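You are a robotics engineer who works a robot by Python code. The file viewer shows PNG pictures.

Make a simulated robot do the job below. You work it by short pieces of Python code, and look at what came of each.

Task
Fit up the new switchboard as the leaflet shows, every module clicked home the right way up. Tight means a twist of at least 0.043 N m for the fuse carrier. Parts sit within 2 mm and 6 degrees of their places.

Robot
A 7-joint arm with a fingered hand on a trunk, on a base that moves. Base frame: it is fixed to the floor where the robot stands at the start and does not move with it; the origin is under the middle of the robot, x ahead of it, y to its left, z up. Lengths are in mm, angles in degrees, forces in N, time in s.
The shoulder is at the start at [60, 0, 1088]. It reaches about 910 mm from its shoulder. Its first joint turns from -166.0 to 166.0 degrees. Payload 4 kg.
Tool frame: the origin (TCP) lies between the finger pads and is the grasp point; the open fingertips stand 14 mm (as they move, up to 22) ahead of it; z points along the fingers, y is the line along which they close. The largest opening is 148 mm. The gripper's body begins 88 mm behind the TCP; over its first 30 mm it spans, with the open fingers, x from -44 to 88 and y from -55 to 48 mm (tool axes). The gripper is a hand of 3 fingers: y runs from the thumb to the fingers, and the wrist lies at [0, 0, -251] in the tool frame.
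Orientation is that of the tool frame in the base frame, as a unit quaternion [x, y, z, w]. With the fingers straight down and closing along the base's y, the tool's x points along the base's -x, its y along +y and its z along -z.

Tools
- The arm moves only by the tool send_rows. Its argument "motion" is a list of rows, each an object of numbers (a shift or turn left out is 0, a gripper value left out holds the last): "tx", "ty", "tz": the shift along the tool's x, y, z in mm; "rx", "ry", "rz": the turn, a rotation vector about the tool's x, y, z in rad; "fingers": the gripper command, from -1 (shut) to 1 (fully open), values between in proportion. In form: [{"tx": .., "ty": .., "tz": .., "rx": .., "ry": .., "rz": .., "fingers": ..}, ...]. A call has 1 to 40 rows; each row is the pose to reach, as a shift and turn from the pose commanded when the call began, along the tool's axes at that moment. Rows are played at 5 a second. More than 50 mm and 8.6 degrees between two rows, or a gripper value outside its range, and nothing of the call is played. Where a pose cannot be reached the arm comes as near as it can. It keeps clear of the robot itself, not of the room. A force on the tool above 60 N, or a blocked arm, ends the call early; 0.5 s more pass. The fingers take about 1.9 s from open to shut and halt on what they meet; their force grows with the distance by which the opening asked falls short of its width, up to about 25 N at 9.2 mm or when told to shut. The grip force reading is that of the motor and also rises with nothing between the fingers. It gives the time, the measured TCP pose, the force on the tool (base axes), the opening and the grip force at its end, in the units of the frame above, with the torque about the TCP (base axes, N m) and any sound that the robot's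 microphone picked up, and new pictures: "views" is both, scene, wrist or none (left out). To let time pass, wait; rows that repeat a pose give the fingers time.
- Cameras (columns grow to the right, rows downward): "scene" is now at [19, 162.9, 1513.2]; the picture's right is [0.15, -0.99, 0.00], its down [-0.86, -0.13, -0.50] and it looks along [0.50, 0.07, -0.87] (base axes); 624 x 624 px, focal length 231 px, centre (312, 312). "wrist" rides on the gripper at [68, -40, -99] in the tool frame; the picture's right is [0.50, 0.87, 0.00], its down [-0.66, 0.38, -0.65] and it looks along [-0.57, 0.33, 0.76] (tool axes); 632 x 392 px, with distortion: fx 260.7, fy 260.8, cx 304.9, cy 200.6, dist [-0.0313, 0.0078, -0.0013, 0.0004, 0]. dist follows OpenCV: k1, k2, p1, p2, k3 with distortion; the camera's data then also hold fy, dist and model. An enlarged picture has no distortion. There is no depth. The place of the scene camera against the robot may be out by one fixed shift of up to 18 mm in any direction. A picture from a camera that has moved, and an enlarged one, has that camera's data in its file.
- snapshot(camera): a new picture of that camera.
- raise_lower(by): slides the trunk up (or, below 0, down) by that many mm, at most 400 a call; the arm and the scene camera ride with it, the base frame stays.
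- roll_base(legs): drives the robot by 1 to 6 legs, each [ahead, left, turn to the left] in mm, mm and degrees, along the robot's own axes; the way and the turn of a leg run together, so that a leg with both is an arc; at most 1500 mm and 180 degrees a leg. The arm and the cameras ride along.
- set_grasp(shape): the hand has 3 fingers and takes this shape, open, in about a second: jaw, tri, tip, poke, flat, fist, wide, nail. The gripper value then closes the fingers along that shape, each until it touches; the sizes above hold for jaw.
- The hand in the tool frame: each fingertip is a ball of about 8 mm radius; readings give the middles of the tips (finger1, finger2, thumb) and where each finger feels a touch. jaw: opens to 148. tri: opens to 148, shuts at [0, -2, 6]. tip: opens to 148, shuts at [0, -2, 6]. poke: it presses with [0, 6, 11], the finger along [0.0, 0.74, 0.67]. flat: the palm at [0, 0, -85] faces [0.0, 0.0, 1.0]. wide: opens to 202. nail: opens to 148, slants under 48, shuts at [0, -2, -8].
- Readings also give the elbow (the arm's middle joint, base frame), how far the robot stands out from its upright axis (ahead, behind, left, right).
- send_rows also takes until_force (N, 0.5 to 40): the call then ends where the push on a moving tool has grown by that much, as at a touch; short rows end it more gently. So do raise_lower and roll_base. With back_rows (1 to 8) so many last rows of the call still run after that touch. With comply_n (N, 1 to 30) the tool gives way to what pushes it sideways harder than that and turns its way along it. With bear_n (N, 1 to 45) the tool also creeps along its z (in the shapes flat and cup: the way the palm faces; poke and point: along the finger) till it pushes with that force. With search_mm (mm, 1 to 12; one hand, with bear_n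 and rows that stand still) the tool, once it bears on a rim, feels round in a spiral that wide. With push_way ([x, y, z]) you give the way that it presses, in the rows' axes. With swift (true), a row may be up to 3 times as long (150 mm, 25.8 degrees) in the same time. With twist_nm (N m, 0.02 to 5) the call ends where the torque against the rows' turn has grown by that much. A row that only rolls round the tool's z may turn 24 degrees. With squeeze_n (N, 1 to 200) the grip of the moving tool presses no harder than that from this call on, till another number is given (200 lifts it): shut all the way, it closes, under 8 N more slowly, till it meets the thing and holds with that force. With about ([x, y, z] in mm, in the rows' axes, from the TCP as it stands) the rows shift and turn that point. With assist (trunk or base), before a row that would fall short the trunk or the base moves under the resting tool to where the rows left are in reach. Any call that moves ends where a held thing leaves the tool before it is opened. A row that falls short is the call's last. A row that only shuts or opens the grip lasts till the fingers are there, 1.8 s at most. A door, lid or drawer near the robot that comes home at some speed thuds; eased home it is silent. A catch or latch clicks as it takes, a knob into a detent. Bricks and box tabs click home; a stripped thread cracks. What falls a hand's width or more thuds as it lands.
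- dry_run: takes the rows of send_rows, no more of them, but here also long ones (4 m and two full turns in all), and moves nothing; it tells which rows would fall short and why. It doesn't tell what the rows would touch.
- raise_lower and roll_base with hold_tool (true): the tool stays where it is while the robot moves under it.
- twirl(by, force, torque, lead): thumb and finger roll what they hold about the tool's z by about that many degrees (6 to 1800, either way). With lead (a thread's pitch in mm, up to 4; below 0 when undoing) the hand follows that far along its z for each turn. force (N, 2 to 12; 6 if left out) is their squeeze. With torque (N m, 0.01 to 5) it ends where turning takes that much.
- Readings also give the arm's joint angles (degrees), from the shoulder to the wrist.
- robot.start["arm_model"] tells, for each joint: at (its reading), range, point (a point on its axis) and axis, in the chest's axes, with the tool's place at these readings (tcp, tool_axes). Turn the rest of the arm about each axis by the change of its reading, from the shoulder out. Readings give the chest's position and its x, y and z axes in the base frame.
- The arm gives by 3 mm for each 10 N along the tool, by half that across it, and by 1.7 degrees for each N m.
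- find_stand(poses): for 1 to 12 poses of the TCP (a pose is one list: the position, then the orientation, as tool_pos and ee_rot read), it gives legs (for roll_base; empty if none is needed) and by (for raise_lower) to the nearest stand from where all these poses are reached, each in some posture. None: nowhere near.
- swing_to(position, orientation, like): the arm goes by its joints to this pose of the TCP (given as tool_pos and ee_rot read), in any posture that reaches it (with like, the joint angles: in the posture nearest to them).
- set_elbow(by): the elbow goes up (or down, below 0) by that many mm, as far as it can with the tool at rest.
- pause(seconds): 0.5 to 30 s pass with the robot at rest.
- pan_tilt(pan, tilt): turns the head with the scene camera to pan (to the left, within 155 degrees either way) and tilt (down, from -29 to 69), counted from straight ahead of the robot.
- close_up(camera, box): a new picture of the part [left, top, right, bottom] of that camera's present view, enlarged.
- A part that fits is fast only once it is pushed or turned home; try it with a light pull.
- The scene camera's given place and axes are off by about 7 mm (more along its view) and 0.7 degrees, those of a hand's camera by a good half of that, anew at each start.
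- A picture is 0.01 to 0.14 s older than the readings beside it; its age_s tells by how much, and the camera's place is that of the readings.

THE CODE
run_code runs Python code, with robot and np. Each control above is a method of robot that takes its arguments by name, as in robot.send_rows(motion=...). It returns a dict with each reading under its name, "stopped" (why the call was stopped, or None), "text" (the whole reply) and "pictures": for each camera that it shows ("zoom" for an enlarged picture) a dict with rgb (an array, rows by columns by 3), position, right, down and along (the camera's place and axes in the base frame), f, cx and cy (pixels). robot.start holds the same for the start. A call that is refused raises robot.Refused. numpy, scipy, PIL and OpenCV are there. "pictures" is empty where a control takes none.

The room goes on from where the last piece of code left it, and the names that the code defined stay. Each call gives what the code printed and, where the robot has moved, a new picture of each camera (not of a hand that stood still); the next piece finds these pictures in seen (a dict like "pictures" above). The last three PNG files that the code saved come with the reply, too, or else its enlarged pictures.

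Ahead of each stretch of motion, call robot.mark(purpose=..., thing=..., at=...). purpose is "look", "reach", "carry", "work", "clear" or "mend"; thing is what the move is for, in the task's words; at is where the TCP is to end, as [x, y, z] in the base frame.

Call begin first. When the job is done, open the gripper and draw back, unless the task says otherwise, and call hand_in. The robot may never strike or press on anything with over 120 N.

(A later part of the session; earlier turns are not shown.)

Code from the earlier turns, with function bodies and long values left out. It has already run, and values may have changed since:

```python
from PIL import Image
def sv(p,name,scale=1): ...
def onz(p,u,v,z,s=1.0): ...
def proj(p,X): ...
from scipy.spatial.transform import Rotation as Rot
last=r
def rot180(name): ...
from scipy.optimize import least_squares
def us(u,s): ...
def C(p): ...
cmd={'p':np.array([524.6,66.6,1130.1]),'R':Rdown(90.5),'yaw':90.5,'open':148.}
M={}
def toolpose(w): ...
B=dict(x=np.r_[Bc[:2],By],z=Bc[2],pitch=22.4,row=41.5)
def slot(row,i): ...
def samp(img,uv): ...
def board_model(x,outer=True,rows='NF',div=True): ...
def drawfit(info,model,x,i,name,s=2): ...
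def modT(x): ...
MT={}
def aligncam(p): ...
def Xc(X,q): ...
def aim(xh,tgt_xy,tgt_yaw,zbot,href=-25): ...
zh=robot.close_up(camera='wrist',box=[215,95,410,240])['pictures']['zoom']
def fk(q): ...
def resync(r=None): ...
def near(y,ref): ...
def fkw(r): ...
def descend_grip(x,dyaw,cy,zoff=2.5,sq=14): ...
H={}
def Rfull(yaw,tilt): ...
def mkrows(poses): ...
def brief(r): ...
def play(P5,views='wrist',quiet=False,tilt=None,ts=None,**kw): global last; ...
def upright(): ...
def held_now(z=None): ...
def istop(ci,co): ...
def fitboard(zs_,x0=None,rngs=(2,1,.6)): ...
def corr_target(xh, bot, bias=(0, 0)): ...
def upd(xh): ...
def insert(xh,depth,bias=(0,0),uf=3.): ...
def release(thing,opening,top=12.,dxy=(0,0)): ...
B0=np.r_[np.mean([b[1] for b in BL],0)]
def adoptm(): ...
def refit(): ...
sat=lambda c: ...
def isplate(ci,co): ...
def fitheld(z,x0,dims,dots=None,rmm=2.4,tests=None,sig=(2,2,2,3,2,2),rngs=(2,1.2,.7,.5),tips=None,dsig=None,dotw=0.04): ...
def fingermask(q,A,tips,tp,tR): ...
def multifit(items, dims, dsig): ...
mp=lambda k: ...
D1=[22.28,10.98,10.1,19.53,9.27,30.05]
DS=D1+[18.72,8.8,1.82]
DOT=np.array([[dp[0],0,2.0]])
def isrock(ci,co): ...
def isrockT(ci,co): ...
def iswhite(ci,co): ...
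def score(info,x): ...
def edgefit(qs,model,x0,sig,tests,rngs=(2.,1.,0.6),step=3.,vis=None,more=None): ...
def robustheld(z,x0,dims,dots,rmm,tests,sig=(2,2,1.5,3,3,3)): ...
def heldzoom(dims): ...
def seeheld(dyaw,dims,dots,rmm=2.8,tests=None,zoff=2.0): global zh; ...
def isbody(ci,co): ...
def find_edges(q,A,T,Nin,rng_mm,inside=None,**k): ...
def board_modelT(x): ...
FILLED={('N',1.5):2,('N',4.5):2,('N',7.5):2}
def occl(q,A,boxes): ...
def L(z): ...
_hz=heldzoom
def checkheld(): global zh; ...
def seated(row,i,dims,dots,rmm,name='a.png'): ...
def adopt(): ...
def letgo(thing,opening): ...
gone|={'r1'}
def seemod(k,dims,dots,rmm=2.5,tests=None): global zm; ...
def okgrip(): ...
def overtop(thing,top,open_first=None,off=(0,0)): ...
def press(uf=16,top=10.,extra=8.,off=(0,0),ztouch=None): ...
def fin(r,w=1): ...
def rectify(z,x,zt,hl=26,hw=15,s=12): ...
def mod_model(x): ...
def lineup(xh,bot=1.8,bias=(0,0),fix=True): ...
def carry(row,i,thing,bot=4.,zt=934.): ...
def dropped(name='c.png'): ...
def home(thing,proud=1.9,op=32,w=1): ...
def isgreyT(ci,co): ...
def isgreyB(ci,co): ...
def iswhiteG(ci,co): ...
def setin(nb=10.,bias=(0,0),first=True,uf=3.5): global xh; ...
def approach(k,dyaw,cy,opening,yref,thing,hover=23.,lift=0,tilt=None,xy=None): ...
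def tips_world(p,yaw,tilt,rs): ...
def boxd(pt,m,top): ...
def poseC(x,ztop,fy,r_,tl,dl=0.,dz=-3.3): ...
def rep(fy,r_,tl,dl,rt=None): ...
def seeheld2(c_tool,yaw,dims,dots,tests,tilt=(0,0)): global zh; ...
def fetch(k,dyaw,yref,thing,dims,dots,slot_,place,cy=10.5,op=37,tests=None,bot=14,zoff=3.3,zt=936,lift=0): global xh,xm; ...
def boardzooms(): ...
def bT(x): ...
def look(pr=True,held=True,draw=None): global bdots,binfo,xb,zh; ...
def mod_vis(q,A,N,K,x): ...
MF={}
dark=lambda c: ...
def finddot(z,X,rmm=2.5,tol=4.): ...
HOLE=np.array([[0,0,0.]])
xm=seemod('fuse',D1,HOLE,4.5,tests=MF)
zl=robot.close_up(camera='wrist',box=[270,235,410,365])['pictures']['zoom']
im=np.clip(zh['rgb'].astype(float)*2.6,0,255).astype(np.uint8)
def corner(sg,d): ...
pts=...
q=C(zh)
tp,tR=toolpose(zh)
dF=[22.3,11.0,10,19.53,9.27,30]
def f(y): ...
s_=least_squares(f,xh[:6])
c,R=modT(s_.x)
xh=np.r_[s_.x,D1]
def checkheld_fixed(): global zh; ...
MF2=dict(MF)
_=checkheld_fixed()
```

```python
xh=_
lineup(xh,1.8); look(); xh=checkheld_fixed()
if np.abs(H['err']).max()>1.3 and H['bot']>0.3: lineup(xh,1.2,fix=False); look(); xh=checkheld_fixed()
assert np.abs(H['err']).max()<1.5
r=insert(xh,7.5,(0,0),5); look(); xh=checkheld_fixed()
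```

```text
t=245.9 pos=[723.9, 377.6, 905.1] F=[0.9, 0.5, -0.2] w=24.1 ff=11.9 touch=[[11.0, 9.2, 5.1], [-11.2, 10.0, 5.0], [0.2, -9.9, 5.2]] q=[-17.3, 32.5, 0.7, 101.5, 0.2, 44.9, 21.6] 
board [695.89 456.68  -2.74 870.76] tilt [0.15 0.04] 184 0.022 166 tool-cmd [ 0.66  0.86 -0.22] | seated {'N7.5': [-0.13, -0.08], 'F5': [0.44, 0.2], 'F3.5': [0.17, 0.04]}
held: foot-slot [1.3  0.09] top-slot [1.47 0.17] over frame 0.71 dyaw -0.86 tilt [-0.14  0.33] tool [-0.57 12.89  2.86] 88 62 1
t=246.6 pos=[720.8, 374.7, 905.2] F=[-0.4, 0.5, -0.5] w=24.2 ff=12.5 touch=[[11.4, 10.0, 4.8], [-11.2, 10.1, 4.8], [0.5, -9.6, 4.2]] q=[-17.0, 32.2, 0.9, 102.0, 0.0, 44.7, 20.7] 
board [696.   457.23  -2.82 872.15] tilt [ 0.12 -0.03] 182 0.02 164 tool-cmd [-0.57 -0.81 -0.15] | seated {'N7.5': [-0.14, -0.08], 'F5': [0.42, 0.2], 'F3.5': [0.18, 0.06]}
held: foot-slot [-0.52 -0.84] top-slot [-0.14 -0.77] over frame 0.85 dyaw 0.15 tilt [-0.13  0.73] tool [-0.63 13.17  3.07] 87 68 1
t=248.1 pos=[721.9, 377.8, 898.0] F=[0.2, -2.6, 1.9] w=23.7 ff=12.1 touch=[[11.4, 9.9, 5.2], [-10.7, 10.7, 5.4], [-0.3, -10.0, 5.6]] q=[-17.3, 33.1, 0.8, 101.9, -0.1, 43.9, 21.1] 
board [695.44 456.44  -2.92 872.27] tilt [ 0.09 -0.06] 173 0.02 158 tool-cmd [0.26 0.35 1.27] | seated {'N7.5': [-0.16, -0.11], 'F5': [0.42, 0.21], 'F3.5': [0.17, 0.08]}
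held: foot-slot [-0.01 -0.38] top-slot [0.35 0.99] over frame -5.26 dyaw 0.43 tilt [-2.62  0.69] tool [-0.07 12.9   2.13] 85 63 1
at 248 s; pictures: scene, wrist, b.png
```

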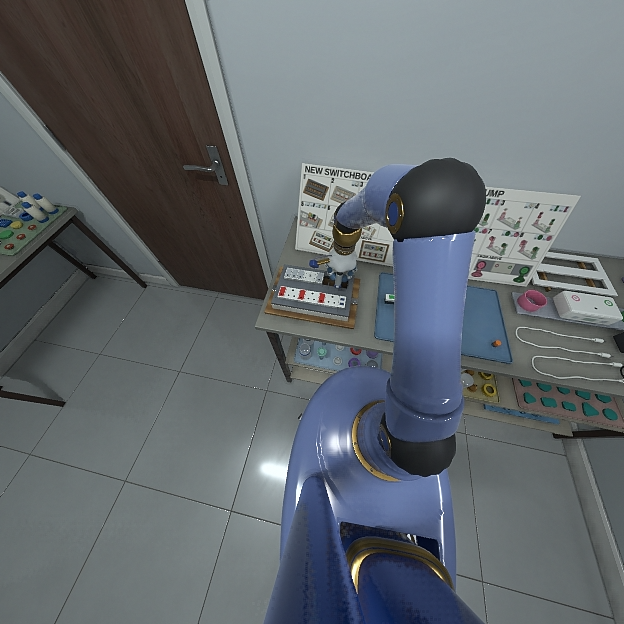

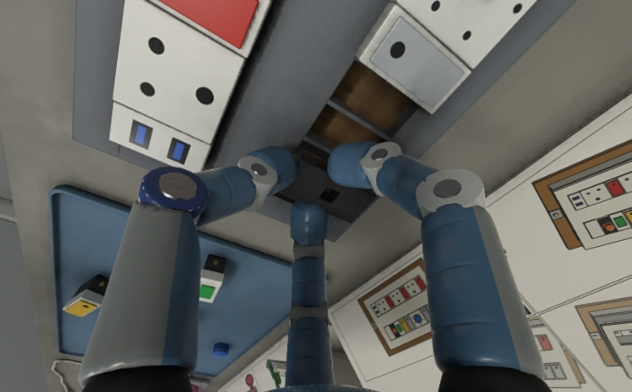

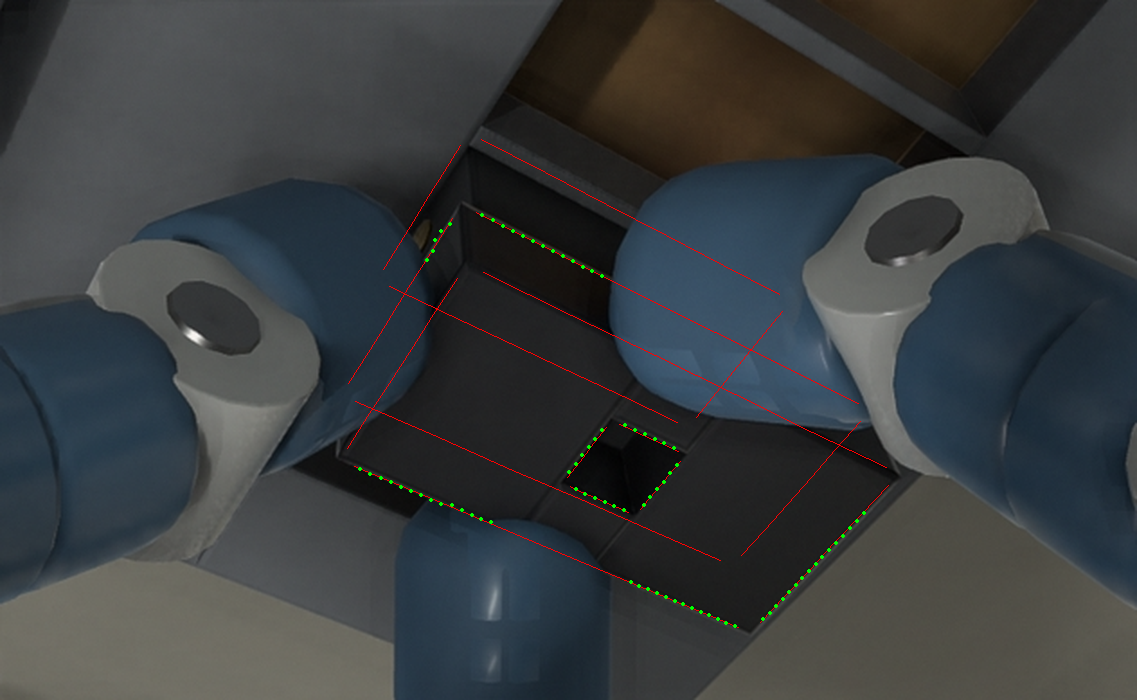

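```python
letgo('fuse holder module',33); o,sc=dropped()
assert 15<o[2]<27
off=o[:2]*0.7 if (sc>60 and 0.8<np.hypot(*o[:2])<3) else np.zeros(2)
overtop('fuse holder module',max(o[2],25)+.5,None,off)
r=press(top=10,extra=9,off=off,ztouch=(B0[3]+o[2]+13.8) if off.any() else None); ok=fin(r)
```

```text
t=249.5 pos=[721.5, 377.7, 897.4] F=[-0.2, -0.4, -0.4] w=32.2 ff=0.0 touch=None q=[-17.3, 33.2, 0.9, 101.9, 0.0, 43.8, 21.0] 
let go: off [ 1.79  2.14 25.19] dyaw 0.39 tilt [-3.27  4.28] 117 86
t=251.9 pos=[734.8, 376.1, 915.8] F=[0.2, -0.7, 0.1] w=0.0 ff=12.3 touch=None q=[-17.0, 33.5, 0.6, 97.5, -0.3, 48.6, 20.7] 
t=254.6 pos=[735.9, 374.6, 896.5] F=[0.3, 0.3, 2.5] w=0.0 ff=11.9 touch=None q=[-16.8, 35.6, 0.6, 97.7, -0.3, 46.8, 20.5] ['heard: snap', "stopped in row 10: the force on the tool changed by as much as was asked; the commanded pose now lies on the row's line, as far along as the tool got"]
board [695.45 456.    -2.85 872.1 ] tilt [0.15 0.12] 170 0.02 156 tool-cmd [ 0.35  0.95 -0.43] | seated {'N7.5': [-0.15, -0.13], 'F5': [0.4, 0.17], 'F3.5': [0.12, 0.03]}
tool over frame 24.13 SNAP
at 255 s; pictures: scene, wrist, c.png, a.png
```

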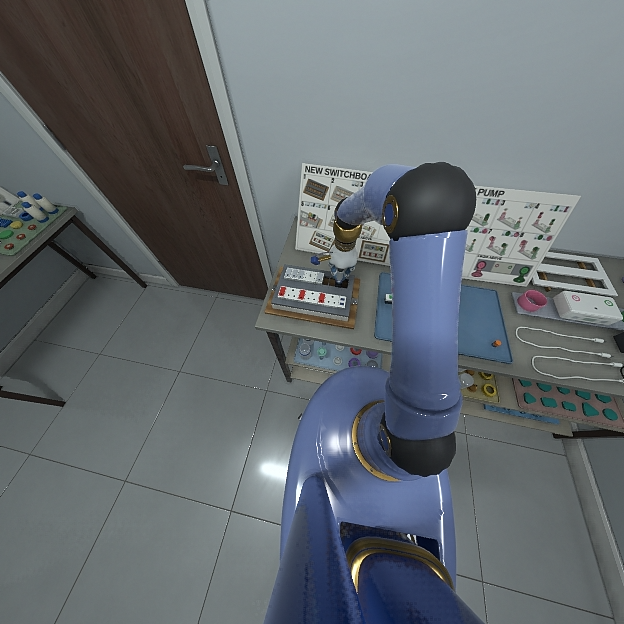

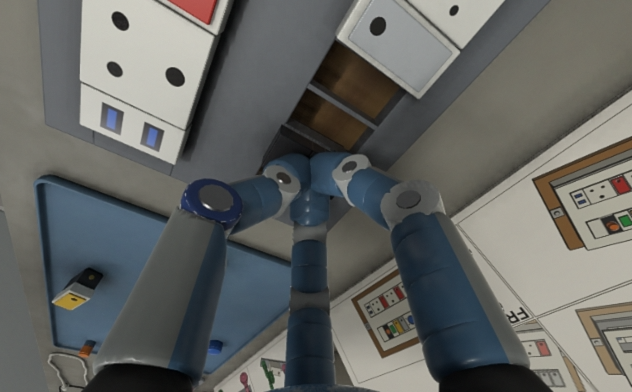

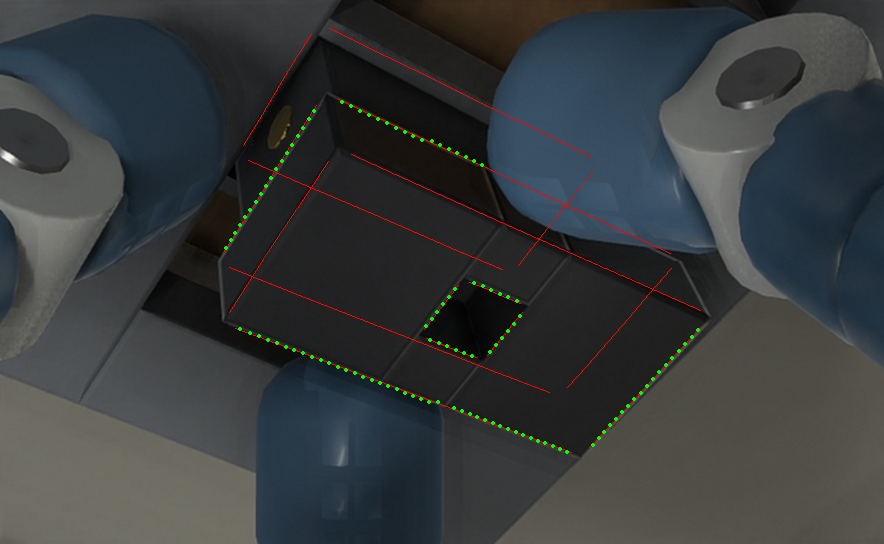

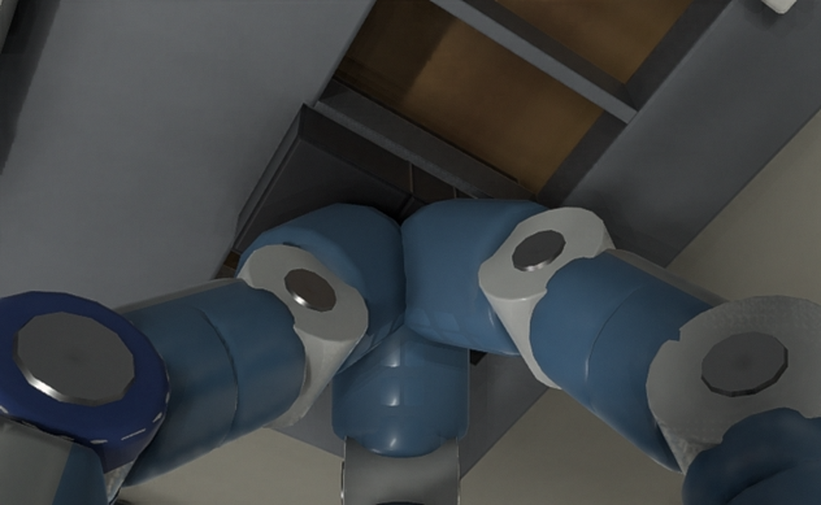

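```python
DEC=[]
def fitheld(z,x0,dims,dots=None,rmm=2.4,tests=None,sig=(2,2,2,3,2,2),rngs=(2,1.2,.7,.5),tips=None,dsig=None,dotw=0.04):
    q=C(z); tp,tR=toolpose(z); found=[]
    x0=np.r_[x0,dims]
    if dots is not None:
        c,R=modT(x0)
        for h in dots:
            d=finddot(z,c+R@h,rmm,4.5)
            if d is not None: found.append((h,d))
        if found:
            e=np.mean([onz(q,*d,(c+R@h)[2])-(c+R@h) for h,d in found],0); x0[:2]+=e[:2]
    tc=last.get('touch'); tx=(tc[0][0]+tc[1][0])/2+0.5 if (okgrip() and last['finger_force']>5) else None
    def more(x):
        c,R=modT(x); res=[(proj(q,c+R@h)[0]-d)*np.linalg.norm(c-q['position'])/q['f']/dotw for h,d in found]
        if tx is not None: res.append(np.full(4,((tR.T@(c-tp))[0]-tx)/0.6))
        return np.concatenate(res) if res else []
    vis=lambda q,A,N,K,x: mod_vis(q,A,N,K,x)&(fingermask(q,A,tips,tp,tR) if tips is not None else True)
    x,info=edgefit([q],mod_model,x0,list(sig)+(list(dsig) if dsig else [0]*len(dims)),tests or MT,rngs=rngs,step=1.0,vis=vis,more=more); info['dots']=len(found); info['found']=found
    if tx is not None: info['score']-=((tR.T@(modT(x)[0]-tp))[0]-tx)**2*6
    return x,info
fetch('blank',0,19,'blank module',D1,None,('F',9),0,bot=14,zt=934)
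```

```text
t=257.2 pos=[686.7, 48.3, 883.1] F=[-0.2, -0.6, 0.5] w=37.2 ff=0.1 touch=None q=[24.9, 32.1, 1.3, 107.1, -0.6, 40.7, -41.0] 
blank seen [695.39  53.43 857.34  18.86] map [695.41  54.18  18.52] 136 0.029 116 0 tool-cmd [-0.33 -2.32 -0.05]
t=259.5 pos=[685.0, 50.5, 860.0] F=[0.8, -0.1, -0.1] w=22.3 ff=11.9 touch=[[10.7, 8.8, 5.5], [-11.6, 8.7, 4.6], [0.5, -10.0, 5.0]] q=[24.8, 34.6, 1.3, 108.0, -0.9, 37.3, -41.2] 
   move err (fk) [-2.15 -0.37 -0.23]
held: in tool [ 0.68 13.    1.57] yaw rel 0.66 tilt [-0.85  0.8 ] 88 0.036 71 0
t=262.3 pos=[718.5, 353.9, 917.6] F=[0.5, 0.2, -0.4] w=22.3 ff=11.7 touch=[[11.1, 9.1, 4.9], [-11.2, 9.5, 5.3], [0.2, -9.5, 3.5]] q=[-14.2, 30.4, 1.7, 102.4, -1.1, 47.2, 20.5] 
board [696.93 456.81  -2.82 871.56] tilt [ 0.13 -0.07] 227 0.018 208 tool-cmd [-0.73  1.39  0.46] | seated {'N7.5': [-0.14, -0.04]}
held: foot-slot [-2.72  0.81] top-slot [-1.14  0.99] over frame 14.10 dyaw -0.29 tilt [-0.35  3.02] | shift [ 0.04 -0.28 -0.37] tool [ 0.26 13.92  1.97] 73 0.024 65 0
at 262 s; pictures: scene, wrist, a.png, b.png
```

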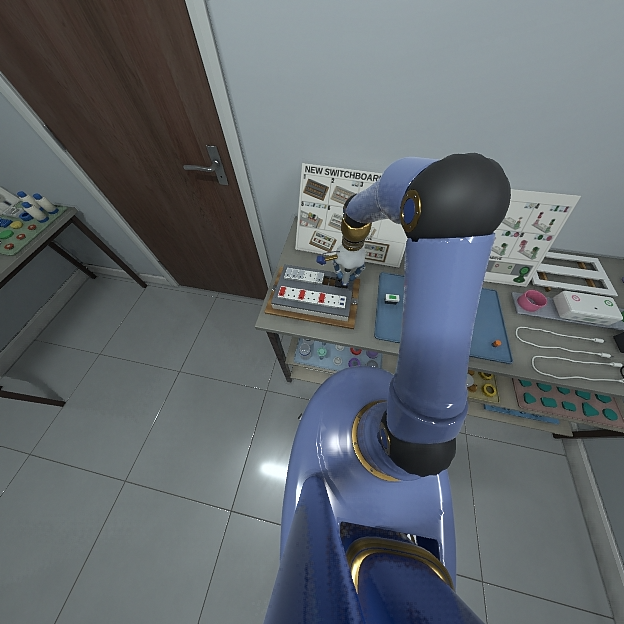

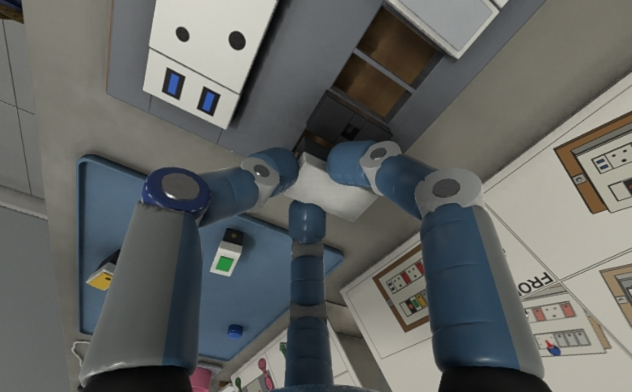

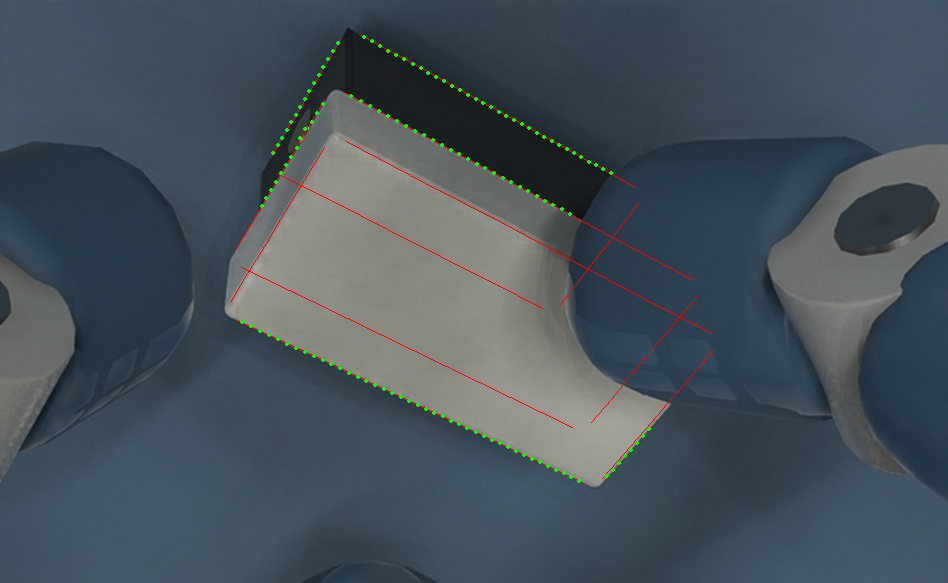

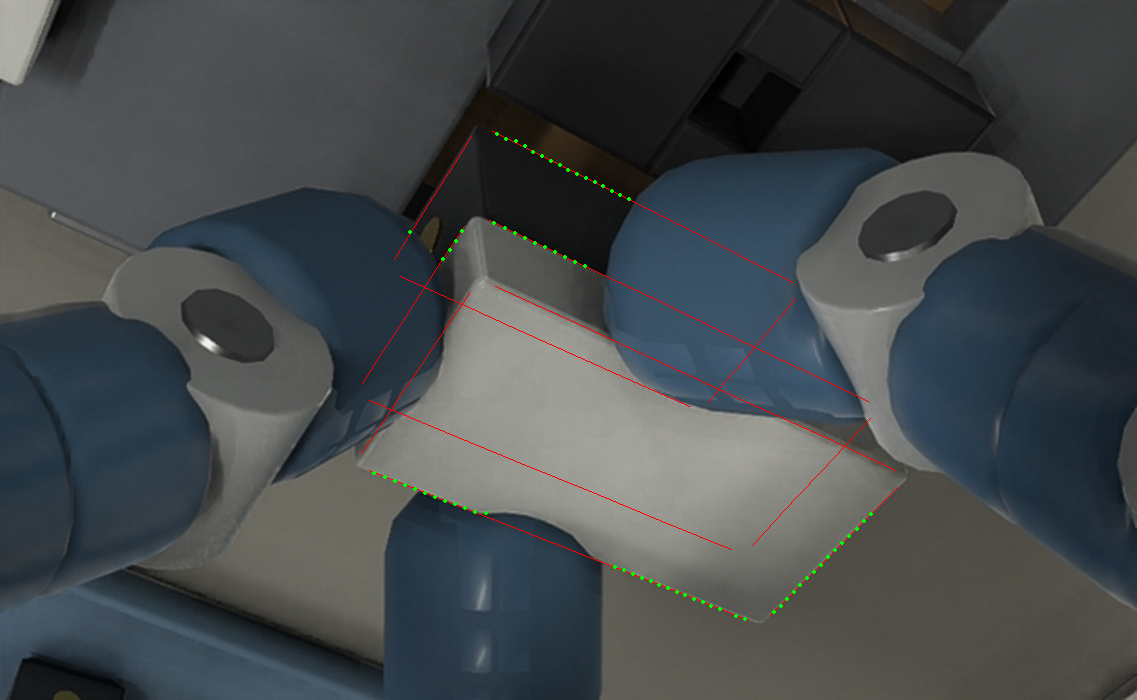

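```python
r=setin(nb=10,uf=4,bias=(0,-0.1))
```

```text
t=263.6 pos=[720.3, 355.4, 903.9] F=[0.4, -0.2, -0.5] w=21.9 ff=11.9 touch=[[11.1, 8.9, 4.9], [-10.8, 9.4, 5.1], [-0.2, -8.9, 4.5]] q=[-15.1, 30.3, 1.2, 105.7, -2.2, 41.0, 21.5] 
board [695.63 457.43  -2.85 872.66] tilt [ 0.19 -0.02] 197 0.025 176 tool-cmd [ 0.91  1.33 -0.8 ] | seated {'N7.5': [-0.21, -0.14]}
held: foot-slot [1.17 1.51] top-slot [0.76 1.47] over frame 1.28 dyaw 0.21 tilt [ 0.08 -0.78] | shift [0.19 0.37 0.25] tool [ 0.4  13.77  1.72] 50 0.015 46 0
t=264.5 pos=[719.3, 353.5, 903.7] F=[0.0, 0.0, -0.6] w=22.2 ff=12.2 touch=[[11.0, 8.8, 5.3], [-11.0, 9.2, 4.1], [0.7, -8.7, 4.7]] q=[-15.0, 30.0, 1.2, 106.3, -2.2, 40.8, 21.4] 
board [696.02 457.03  -2.91 871.92] tilt [ 0.08 -0.05] 197 0.025 175 tool-cmd [-0.73 -0.23  0.37] | seated {'N7.5': [-0.13, -0.08]}
held: foot-slot [-0.49 -0.34] top-slot [-1.03 -0.48] over frame 1.72 dyaw -0.03 tilt [ 0.26 -1.03] | shift [ 0.17 -0.1   0.14] tool [ 0.23 13.86  1.59] 53 0.016 49 0
t=265.7 pos=[719.0, 353.2, 896.7] F=[-0.6, -0.2, 2.5] w=22.1 ff=12.0 touch=[[11.3, 9.3, 5.5], [-11.0, 9.6, 5.0], [-0.1, -9.5, 5.2]] q=[-15.0, 30.9, 1.1, 106.4, -2.3, 39.7, 21.5] 
board [695.2  456.05  -2.81 871.48] tilt [0.04 0.01] 196 0.03 171 tool-cmd [-0.46  0.24  0.4 ] | seated {'N7.5': [-0.17, -0.07]}
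held: foot-slot [0.2  0.08] top-slot [-1.09  0.02] over frame -5.43 dyaw 0.19 tilt [ 0.1  -2.47] | shift [ 0.59 -0.05  0.36] tool [ 0.24 13.73  1.25] 56 0.008 54 0
at 266 s; pictures: scene, wrist, b.png
```

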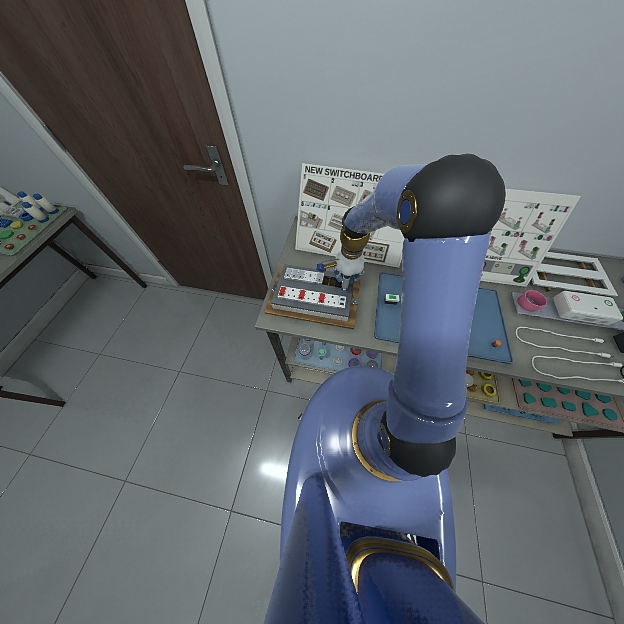

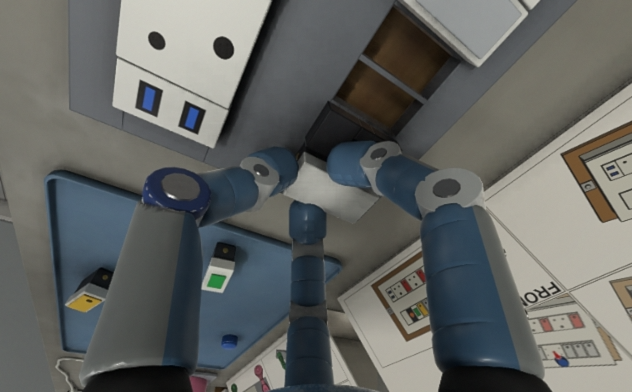

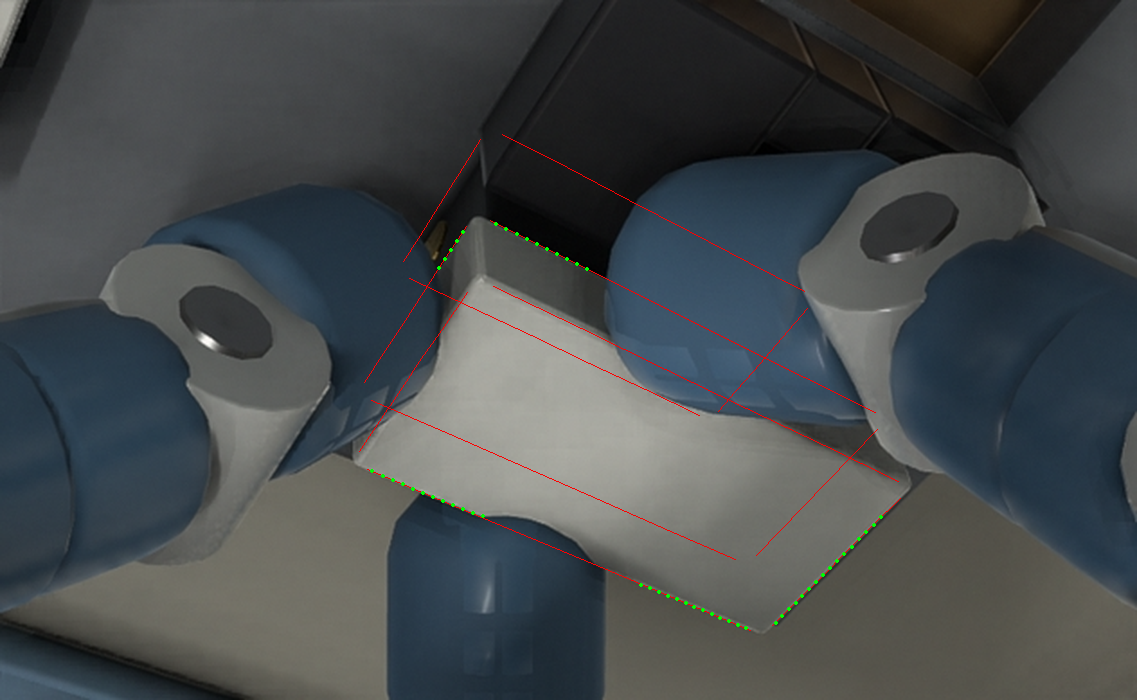

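```python
ok=home('blank module',proud=0); assert ok
DG=D1+[12,7,1.6]
M['green']['x']=np.array([709.3,187.0,91.85])
approach('green',0,10.5,37,92,'green lamp module'); xm=seemod('green',DG,None)
x,info=fitheld(zm,xm[:6],DG,None,sig=(2,2,.8,3,0,0),rngs=(.8,.6,.4),tips=last['fingertips'],dsig=[0]*6+[1,1,1]); print(x,info['score']); drawfit(info,mod_model,x,0,'b.png',1.5)
```

```text
t=267.2 pos=[719.2, 353.9, 895.3] F=[-0.4, -0.4, 0.1] w=31.3 ff=0.1 touch=None q=[-15.0, 31.0, 1.1, 106.4, -2.3, 39.7, 21.4] 
let go: off [ 2.02 -0.24 24.18] dyaw 0.21 tilt [0.17 2.84] 91 90
t=269.7 pos=[734.0, 351.8, 914.4] F=[-0.3, -0.5, 0.9] w=0.0 ff=12.2 touch=None q=[-13.5, 32.8, 1.7, 98.9, -1.3, 48.6, 19.6] 
t=272.2 pos=[733.3, 353.0, 895.9] F=[0.8, 0.0, 2.3] w=0.0 ff=12.1 touch=None q=[-13.7, 34.4, 1.6, 100.1, -1.3, 45.6, 19.7] ['heard: snap', "stopped in row 9: the force on the tool changed by as much as was asked; the commanded pose now lies on the row's line, as far along as the tool got"]
board [695.41 454.7   -2.9  873.15] tilt [0.12 0.07] 187 0.02 173 tool-cmd [ 0.38  1.31 -0.68] | seated {'N7.5': [-0.23, -0.1]}
tool over frame 24.07 SNAP
t=275.7 pos=[708.9, 176.8, 883.6] F=[0.1, -0.6, 0.2] w=37.1 ff=0.1 touch=None q=[23.3, 32.4, 20.5, 109.5, -16.9, 41.0, -84.1] 
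green seen [708.83 186.4  857.26  92.14] map [709.3  187.    91.85] 193 0.038 132 0 tool-cmd [-0.6   0.43 -0.3 ]
[708.79 186.41 857.33  92.13   0.     0.    22.28  10.98  10.1   19.53   9.27  30.05  11.63   6.56   2.31] 158.05140585003642
at 276 s; pictures: scene, wrist, c.png, a.png, b.png
```

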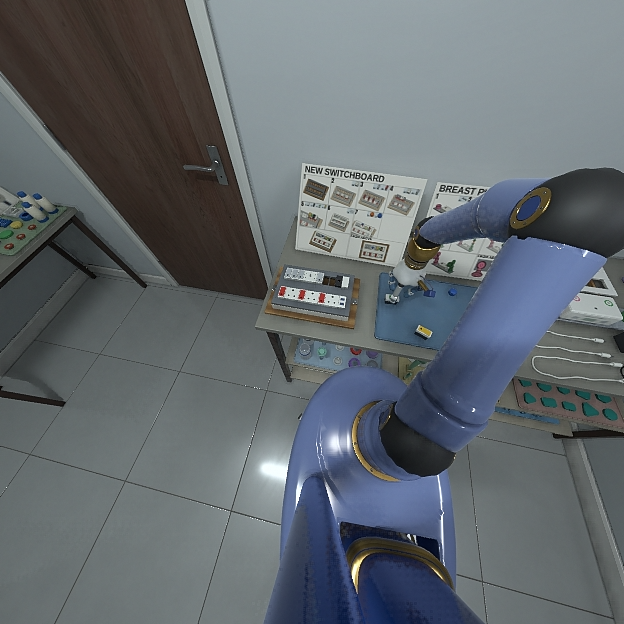

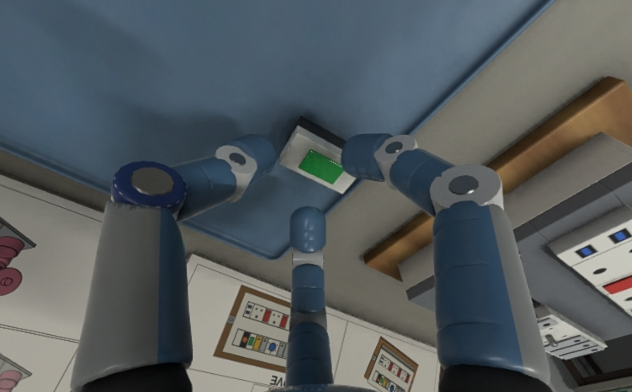

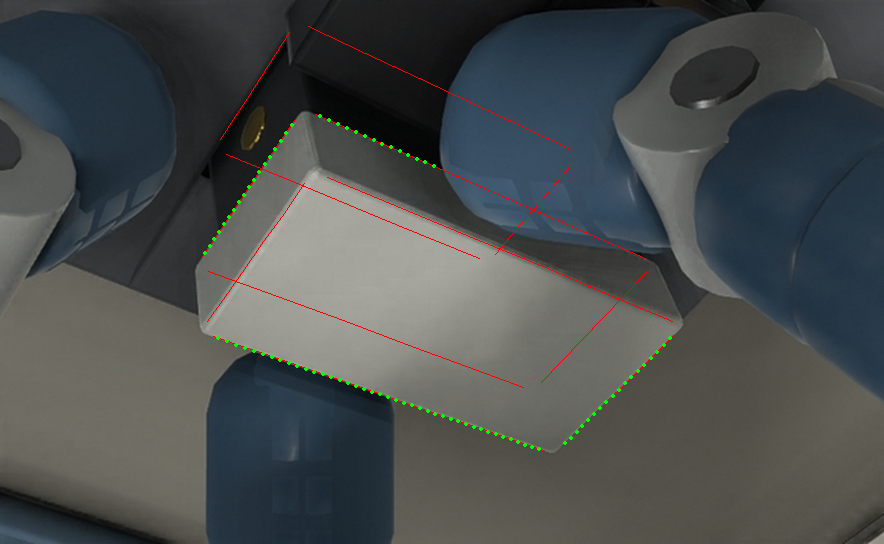

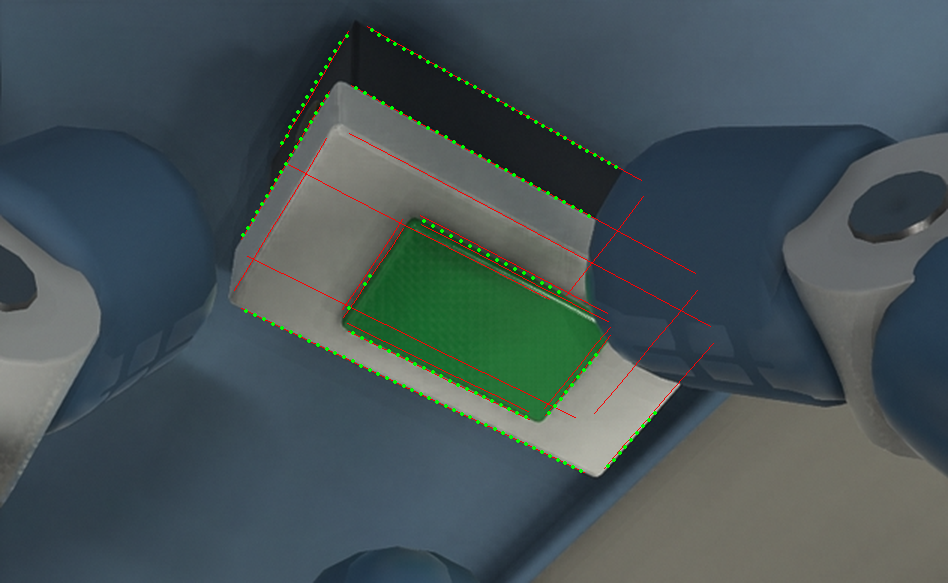

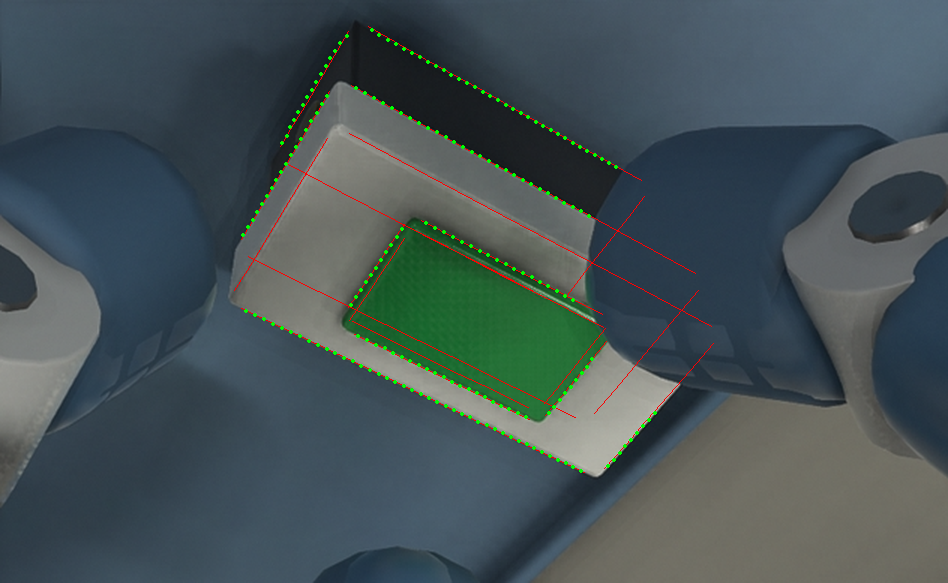

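```python
DG=D1+[11.63,6.56,2.3]; xm=x
adoptm(); descend_grip(xm,0,10.5,zoff=3.3,sq=12); assert okgrip()
xh=seeheld(0,DG,None,2.5); assert abs(xh[4])<5 and abs(xh[5])<5
gone.add('green'); H['place']=0
carry('F',7,'green lamp module',bot=14,zt=934); look(); xh=checkheld()
r=setin(nb=10,uf=4,bias=(0,0.1))
```

```text
t=278.3 pos=[709.5, 175.8, 858.6] F=[-0.2, 0.0, 0.5] w=22.7 ff=12.4 touch=[[11.3, 7.3, 5.2], [-10.7, 8.8, 4.5], [-0.3, -11.3, 4.5]] q=[22.3, 35.3, 19.1, 109.8, -18.4, 37.8, -83.0] 
   move err (fk) [ 0.35 -0.44 -1.45]
held: in tool [ 0.19 11.45  0.22] yaw rel 0.82 tilt [-0.97  0.64] 125 0.057 85 0
t=281.7 pos=[724.2, 398.8, 915.6] F=[-0.4, 0.1, -0.4] w=22.7 ff=12.3 touch=[[10.7, 8.9, 5.4], [-11.7, 9.5, 4.8], [-0.2, -10.5, 5.3]] q=[-17.6, 33.3, 3.6, 97.9, -2.3, 48.7, 26.2] 
board [695.68 456.8   -2.88 872.09] tilt [0.09 0.05] 145 0.015 136 tool-cmd [ 1.36  0.16 -1.  ] | seated {'N7.5': [-0.15, -0.15], 'N6': [0.44, 0.03], 'F5': [0.41, 0.17], 'F3.5': [0.13, 0.04]}
held: foot-slot [ 0.78 -0.26] top-slot [ 1.65 -0.33] over frame 12.07 dyaw 0.87 tilt [0.13 1.67] | shift [ 1.07 -0.98 -0.95] tool [-0.32 13.07  1.18] 104 0.043 79 0
t=283.1 pos=[722.2, 398.4, 904.2] F=[0.6, -0.4, 0.5] w=21.7 ff=11.9 touch=[[11.4, 9.1, 5.0], [-12.9, 10.1, 4.1], [0.2, -9.6, 5.2]] q=[-18.7, 33.1, 2.8, 100.5, -3.1, 44.7, 28.1] 
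board [695.98 456.2   -2.78 872.71] tilt [0.13 0.04] 139 0.016 131 tool-cmd [-0.34 -0.04  0.32] | seated {'N7.5': [-0.17, -0.2], 'N6': [0.41, -0.01], 'F5': [0.41, 0.15], 'F3.5': [0.15, 0.0]}
held: foot-slot [0.36 0.01] top-slot [-0.47  0.01] over frame 2.20 dyaw -0.06 tilt [-0.01 -1.58] | shift [ 0.62 -0.03  0.04] tool [-0.36 12.97  1.15] 124 0.036 99 0
t=284.4 pos=[721.4, 399.3, 896.6] F=[-0.4, -0.8, 1.3] w=21.5 ff=12.0 touch=[[9.7, 9.9, 7.6], [-12.4, 9.8, 5.7], [0.6, -9.1, 5.8]] q=[-18.8, 33.9, 2.8, 100.7, -3.2, 43.7, 28.2] 
board [695.82 456.11  -2.95 871.1 ] tilt [ 0.16 -0.  ] 140 0.015 133 tool-cmd [ 0.21 -0.03  0.49] | seated {'N7.5': [-0.2, -0.21], 'N6': [0.37, -0.01], 'F5': [0.38, 0.13], 'F3.5': [0.14, 0.01]}
held: foot-slot [ 0.66 -0.34] top-slot [-0.2  -0.09] over frame -5.15 dyaw -0.57 tilt [-0.48 -1.64] | shift [ 0.35 -0.38  0.1 ] tool [-0.48 13.31  1.06] 122 0.036 97 0
at 284 s; pictures: scene, wrist, b.png
```

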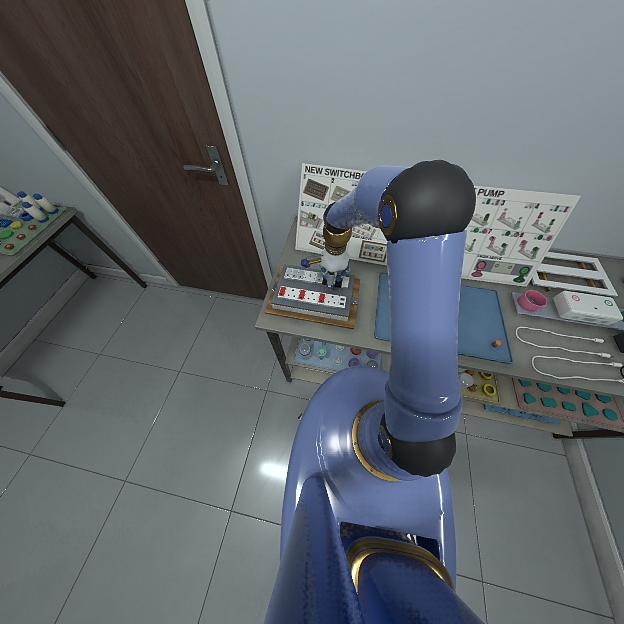

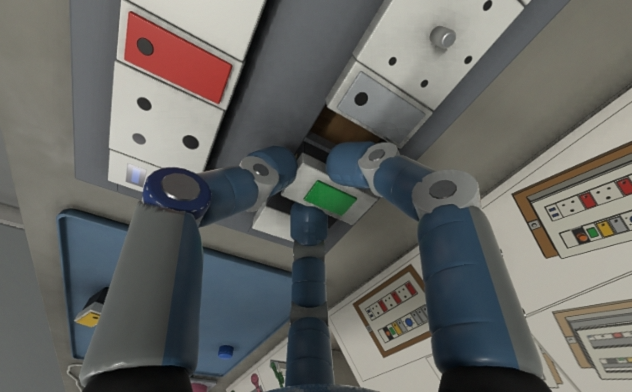

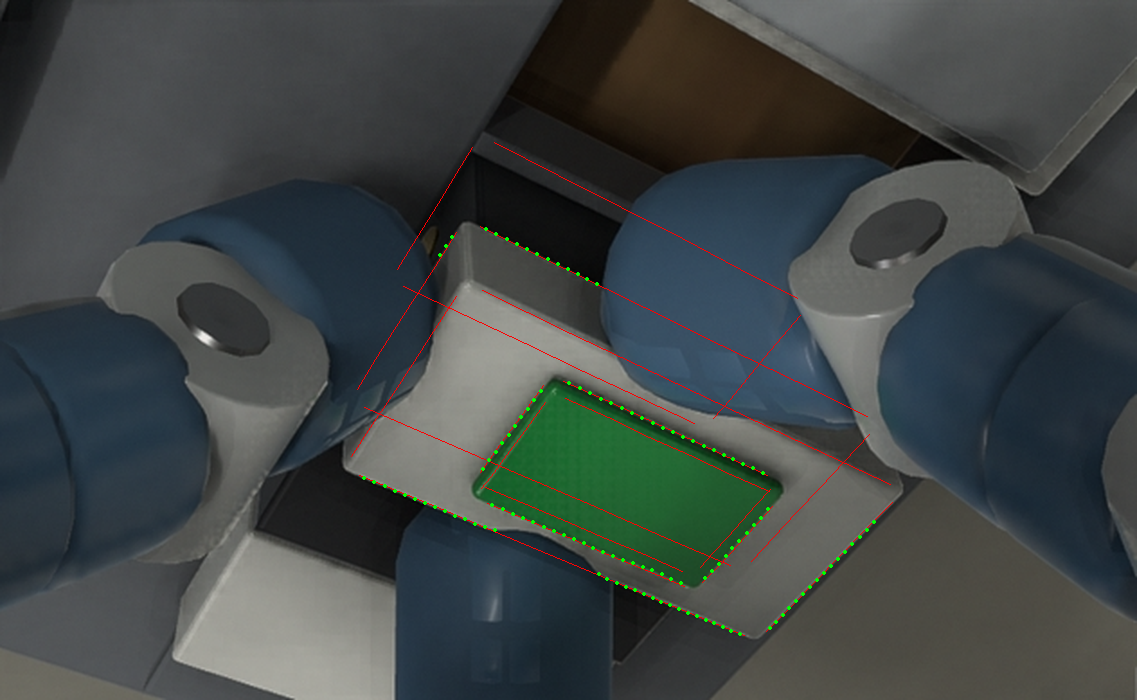

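```python
import inspect
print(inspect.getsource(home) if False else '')
ok=home('green lamp module',proud=2.3)
print(ok,cmd['p'],cmd['yaw'],cmd['open'])
```

```text
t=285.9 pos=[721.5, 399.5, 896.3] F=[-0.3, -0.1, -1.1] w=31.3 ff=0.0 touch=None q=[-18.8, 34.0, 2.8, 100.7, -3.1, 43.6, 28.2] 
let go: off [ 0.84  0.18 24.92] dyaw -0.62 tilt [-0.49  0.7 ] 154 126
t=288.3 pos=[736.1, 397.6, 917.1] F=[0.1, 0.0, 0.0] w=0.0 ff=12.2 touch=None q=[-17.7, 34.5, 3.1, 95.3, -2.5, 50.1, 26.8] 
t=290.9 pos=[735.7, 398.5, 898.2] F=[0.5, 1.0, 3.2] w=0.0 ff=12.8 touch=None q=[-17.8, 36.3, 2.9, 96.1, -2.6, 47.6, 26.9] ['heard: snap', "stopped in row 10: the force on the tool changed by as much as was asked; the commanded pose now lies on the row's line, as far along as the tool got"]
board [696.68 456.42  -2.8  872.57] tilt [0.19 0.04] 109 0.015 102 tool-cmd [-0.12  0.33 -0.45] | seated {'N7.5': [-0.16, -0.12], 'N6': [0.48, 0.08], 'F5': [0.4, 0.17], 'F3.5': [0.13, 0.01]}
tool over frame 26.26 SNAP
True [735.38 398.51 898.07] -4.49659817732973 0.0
at 291 s; pictures: scene, wrist, c.png, a.png
```

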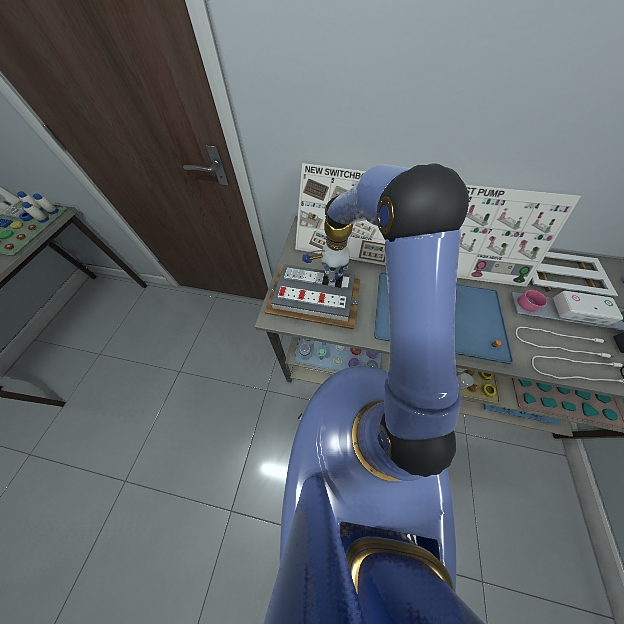

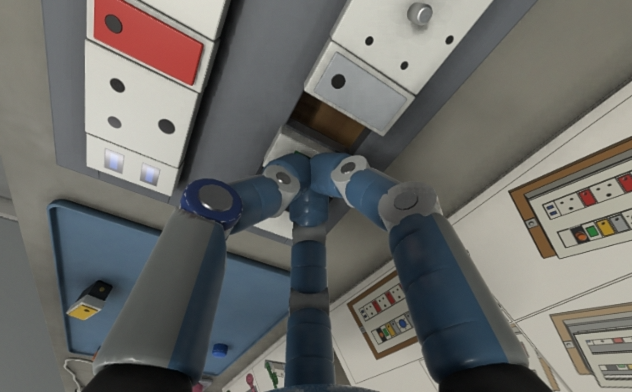

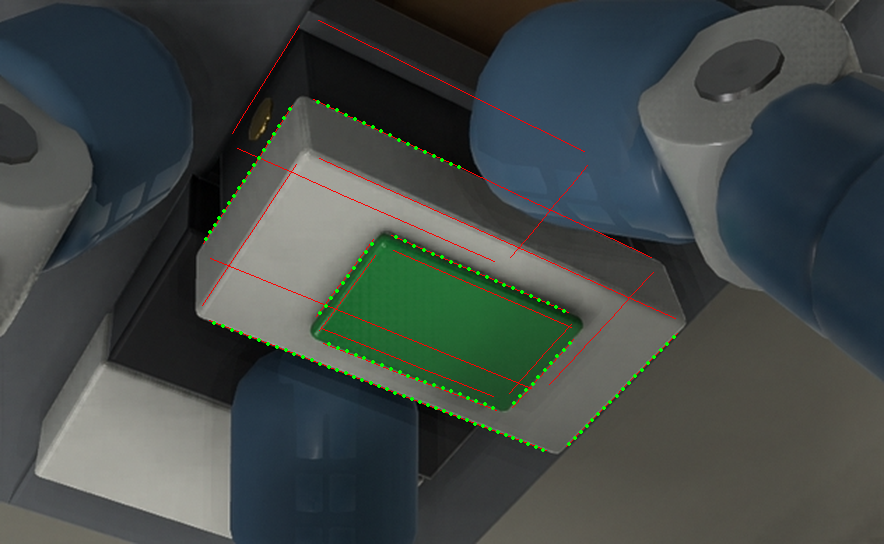

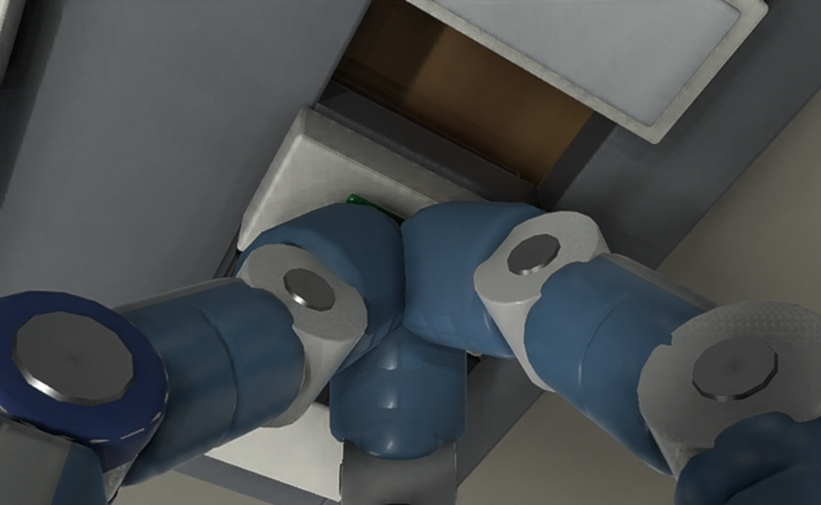

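```python
print(DEC, M['yel'], FILLED)
r=fetch('yel',0,-116,'yellow switch module',DS,DOT,('F',6),0,bot=16,zt=938,zoff=3.8)
print(r)
```

```text
[] {'x': array([ 594.32,   89.59, -116.3 ]), 'w': 21.7} {('N', 1.5): 2, ('N', 4.5): 2, ('N', 7.5): 2, ('N', 0): 1, ('N', 3): 1, ('N', 6): 1, ('N', 9): 1, ('F', 5): 1, ('F', 3.5): 2, ('F', 2): 1, ('F', 0): 1, ('F', 1): 1, ('F', 8): 1, ('F', 9): 1, ('F', 7): 1}
t=294.5 pos=[597.4, 98.2, 883.8] F=[-0.7, -1.5, -0.1] w=36.7 ff=0.0 touch=None q=[-1.3, 22.3, -26.3, 128.7, 18.0, 32.5, 78.2] 
yel seen [ 596.2    91.77  858.47 -116.15] map [ 594.32   89.59 -116.3 ] 177 0.025 146 1 tool-cmd [-0.85  1.13  0.87]
t=297.0 pos=[600.1, 98.9, 860.7] F=[-0.1, -0.7, -0.2] w=22.5 ff=12.3 touch=[[9.5, 8.6, 5.5], [-12.5, 8.9, 5.2], [0.2, -9.8, 5.0]] q=[0.6, 25.9, -23.8, 128.7, 21.0, 29.0, 76.0] 
   move err (fk) [ 0.55  0.31 -0.47]
held: in tool [-0.13 12.28  2.31] yaw rel 1.04 tilt [ 0.81 -1.83] 123 0.024 102 1
t=300.9 pos=[723.9, 420.3, 916.8] F=[0.4, 0.1, -1.0] w=21.5 ff=11.8 touch=[[9.2, 8.5, 5.8], [-11.0, 10.4, 5.4], [-0.4, -9.6, 5.0]] q=[-21.5, 34.3, 1.9, 95.6, -1.6, 50.4, 28.6] 
board [696.41 455.7   -2.8  873.01] tilt [0.07 0.05] 171 0.016 161 tool-cmd [ 0.11 -1.24 -2.51] | seated {'N4.5': [-0.27, -0.14], 'N7.5': [-0.25, -0.22], 'N6': [0.31, -0.02], 'F5': [0.29, 0.07], 'F3.5': [0.04, -0.01]}
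held: foot-slot [-1.18 -1.66] top-slot [ 0.45 -1.39] over frame 12.77 dyaw 0.08 tilt [-0.51  3.11] | shift [ 0.9  -1.07 -0.75] tool [-0.24 13.92  3.09] 112 0.041 93 1
None
at 301 s; pictures: scene, wrist, a.png, b.png
```

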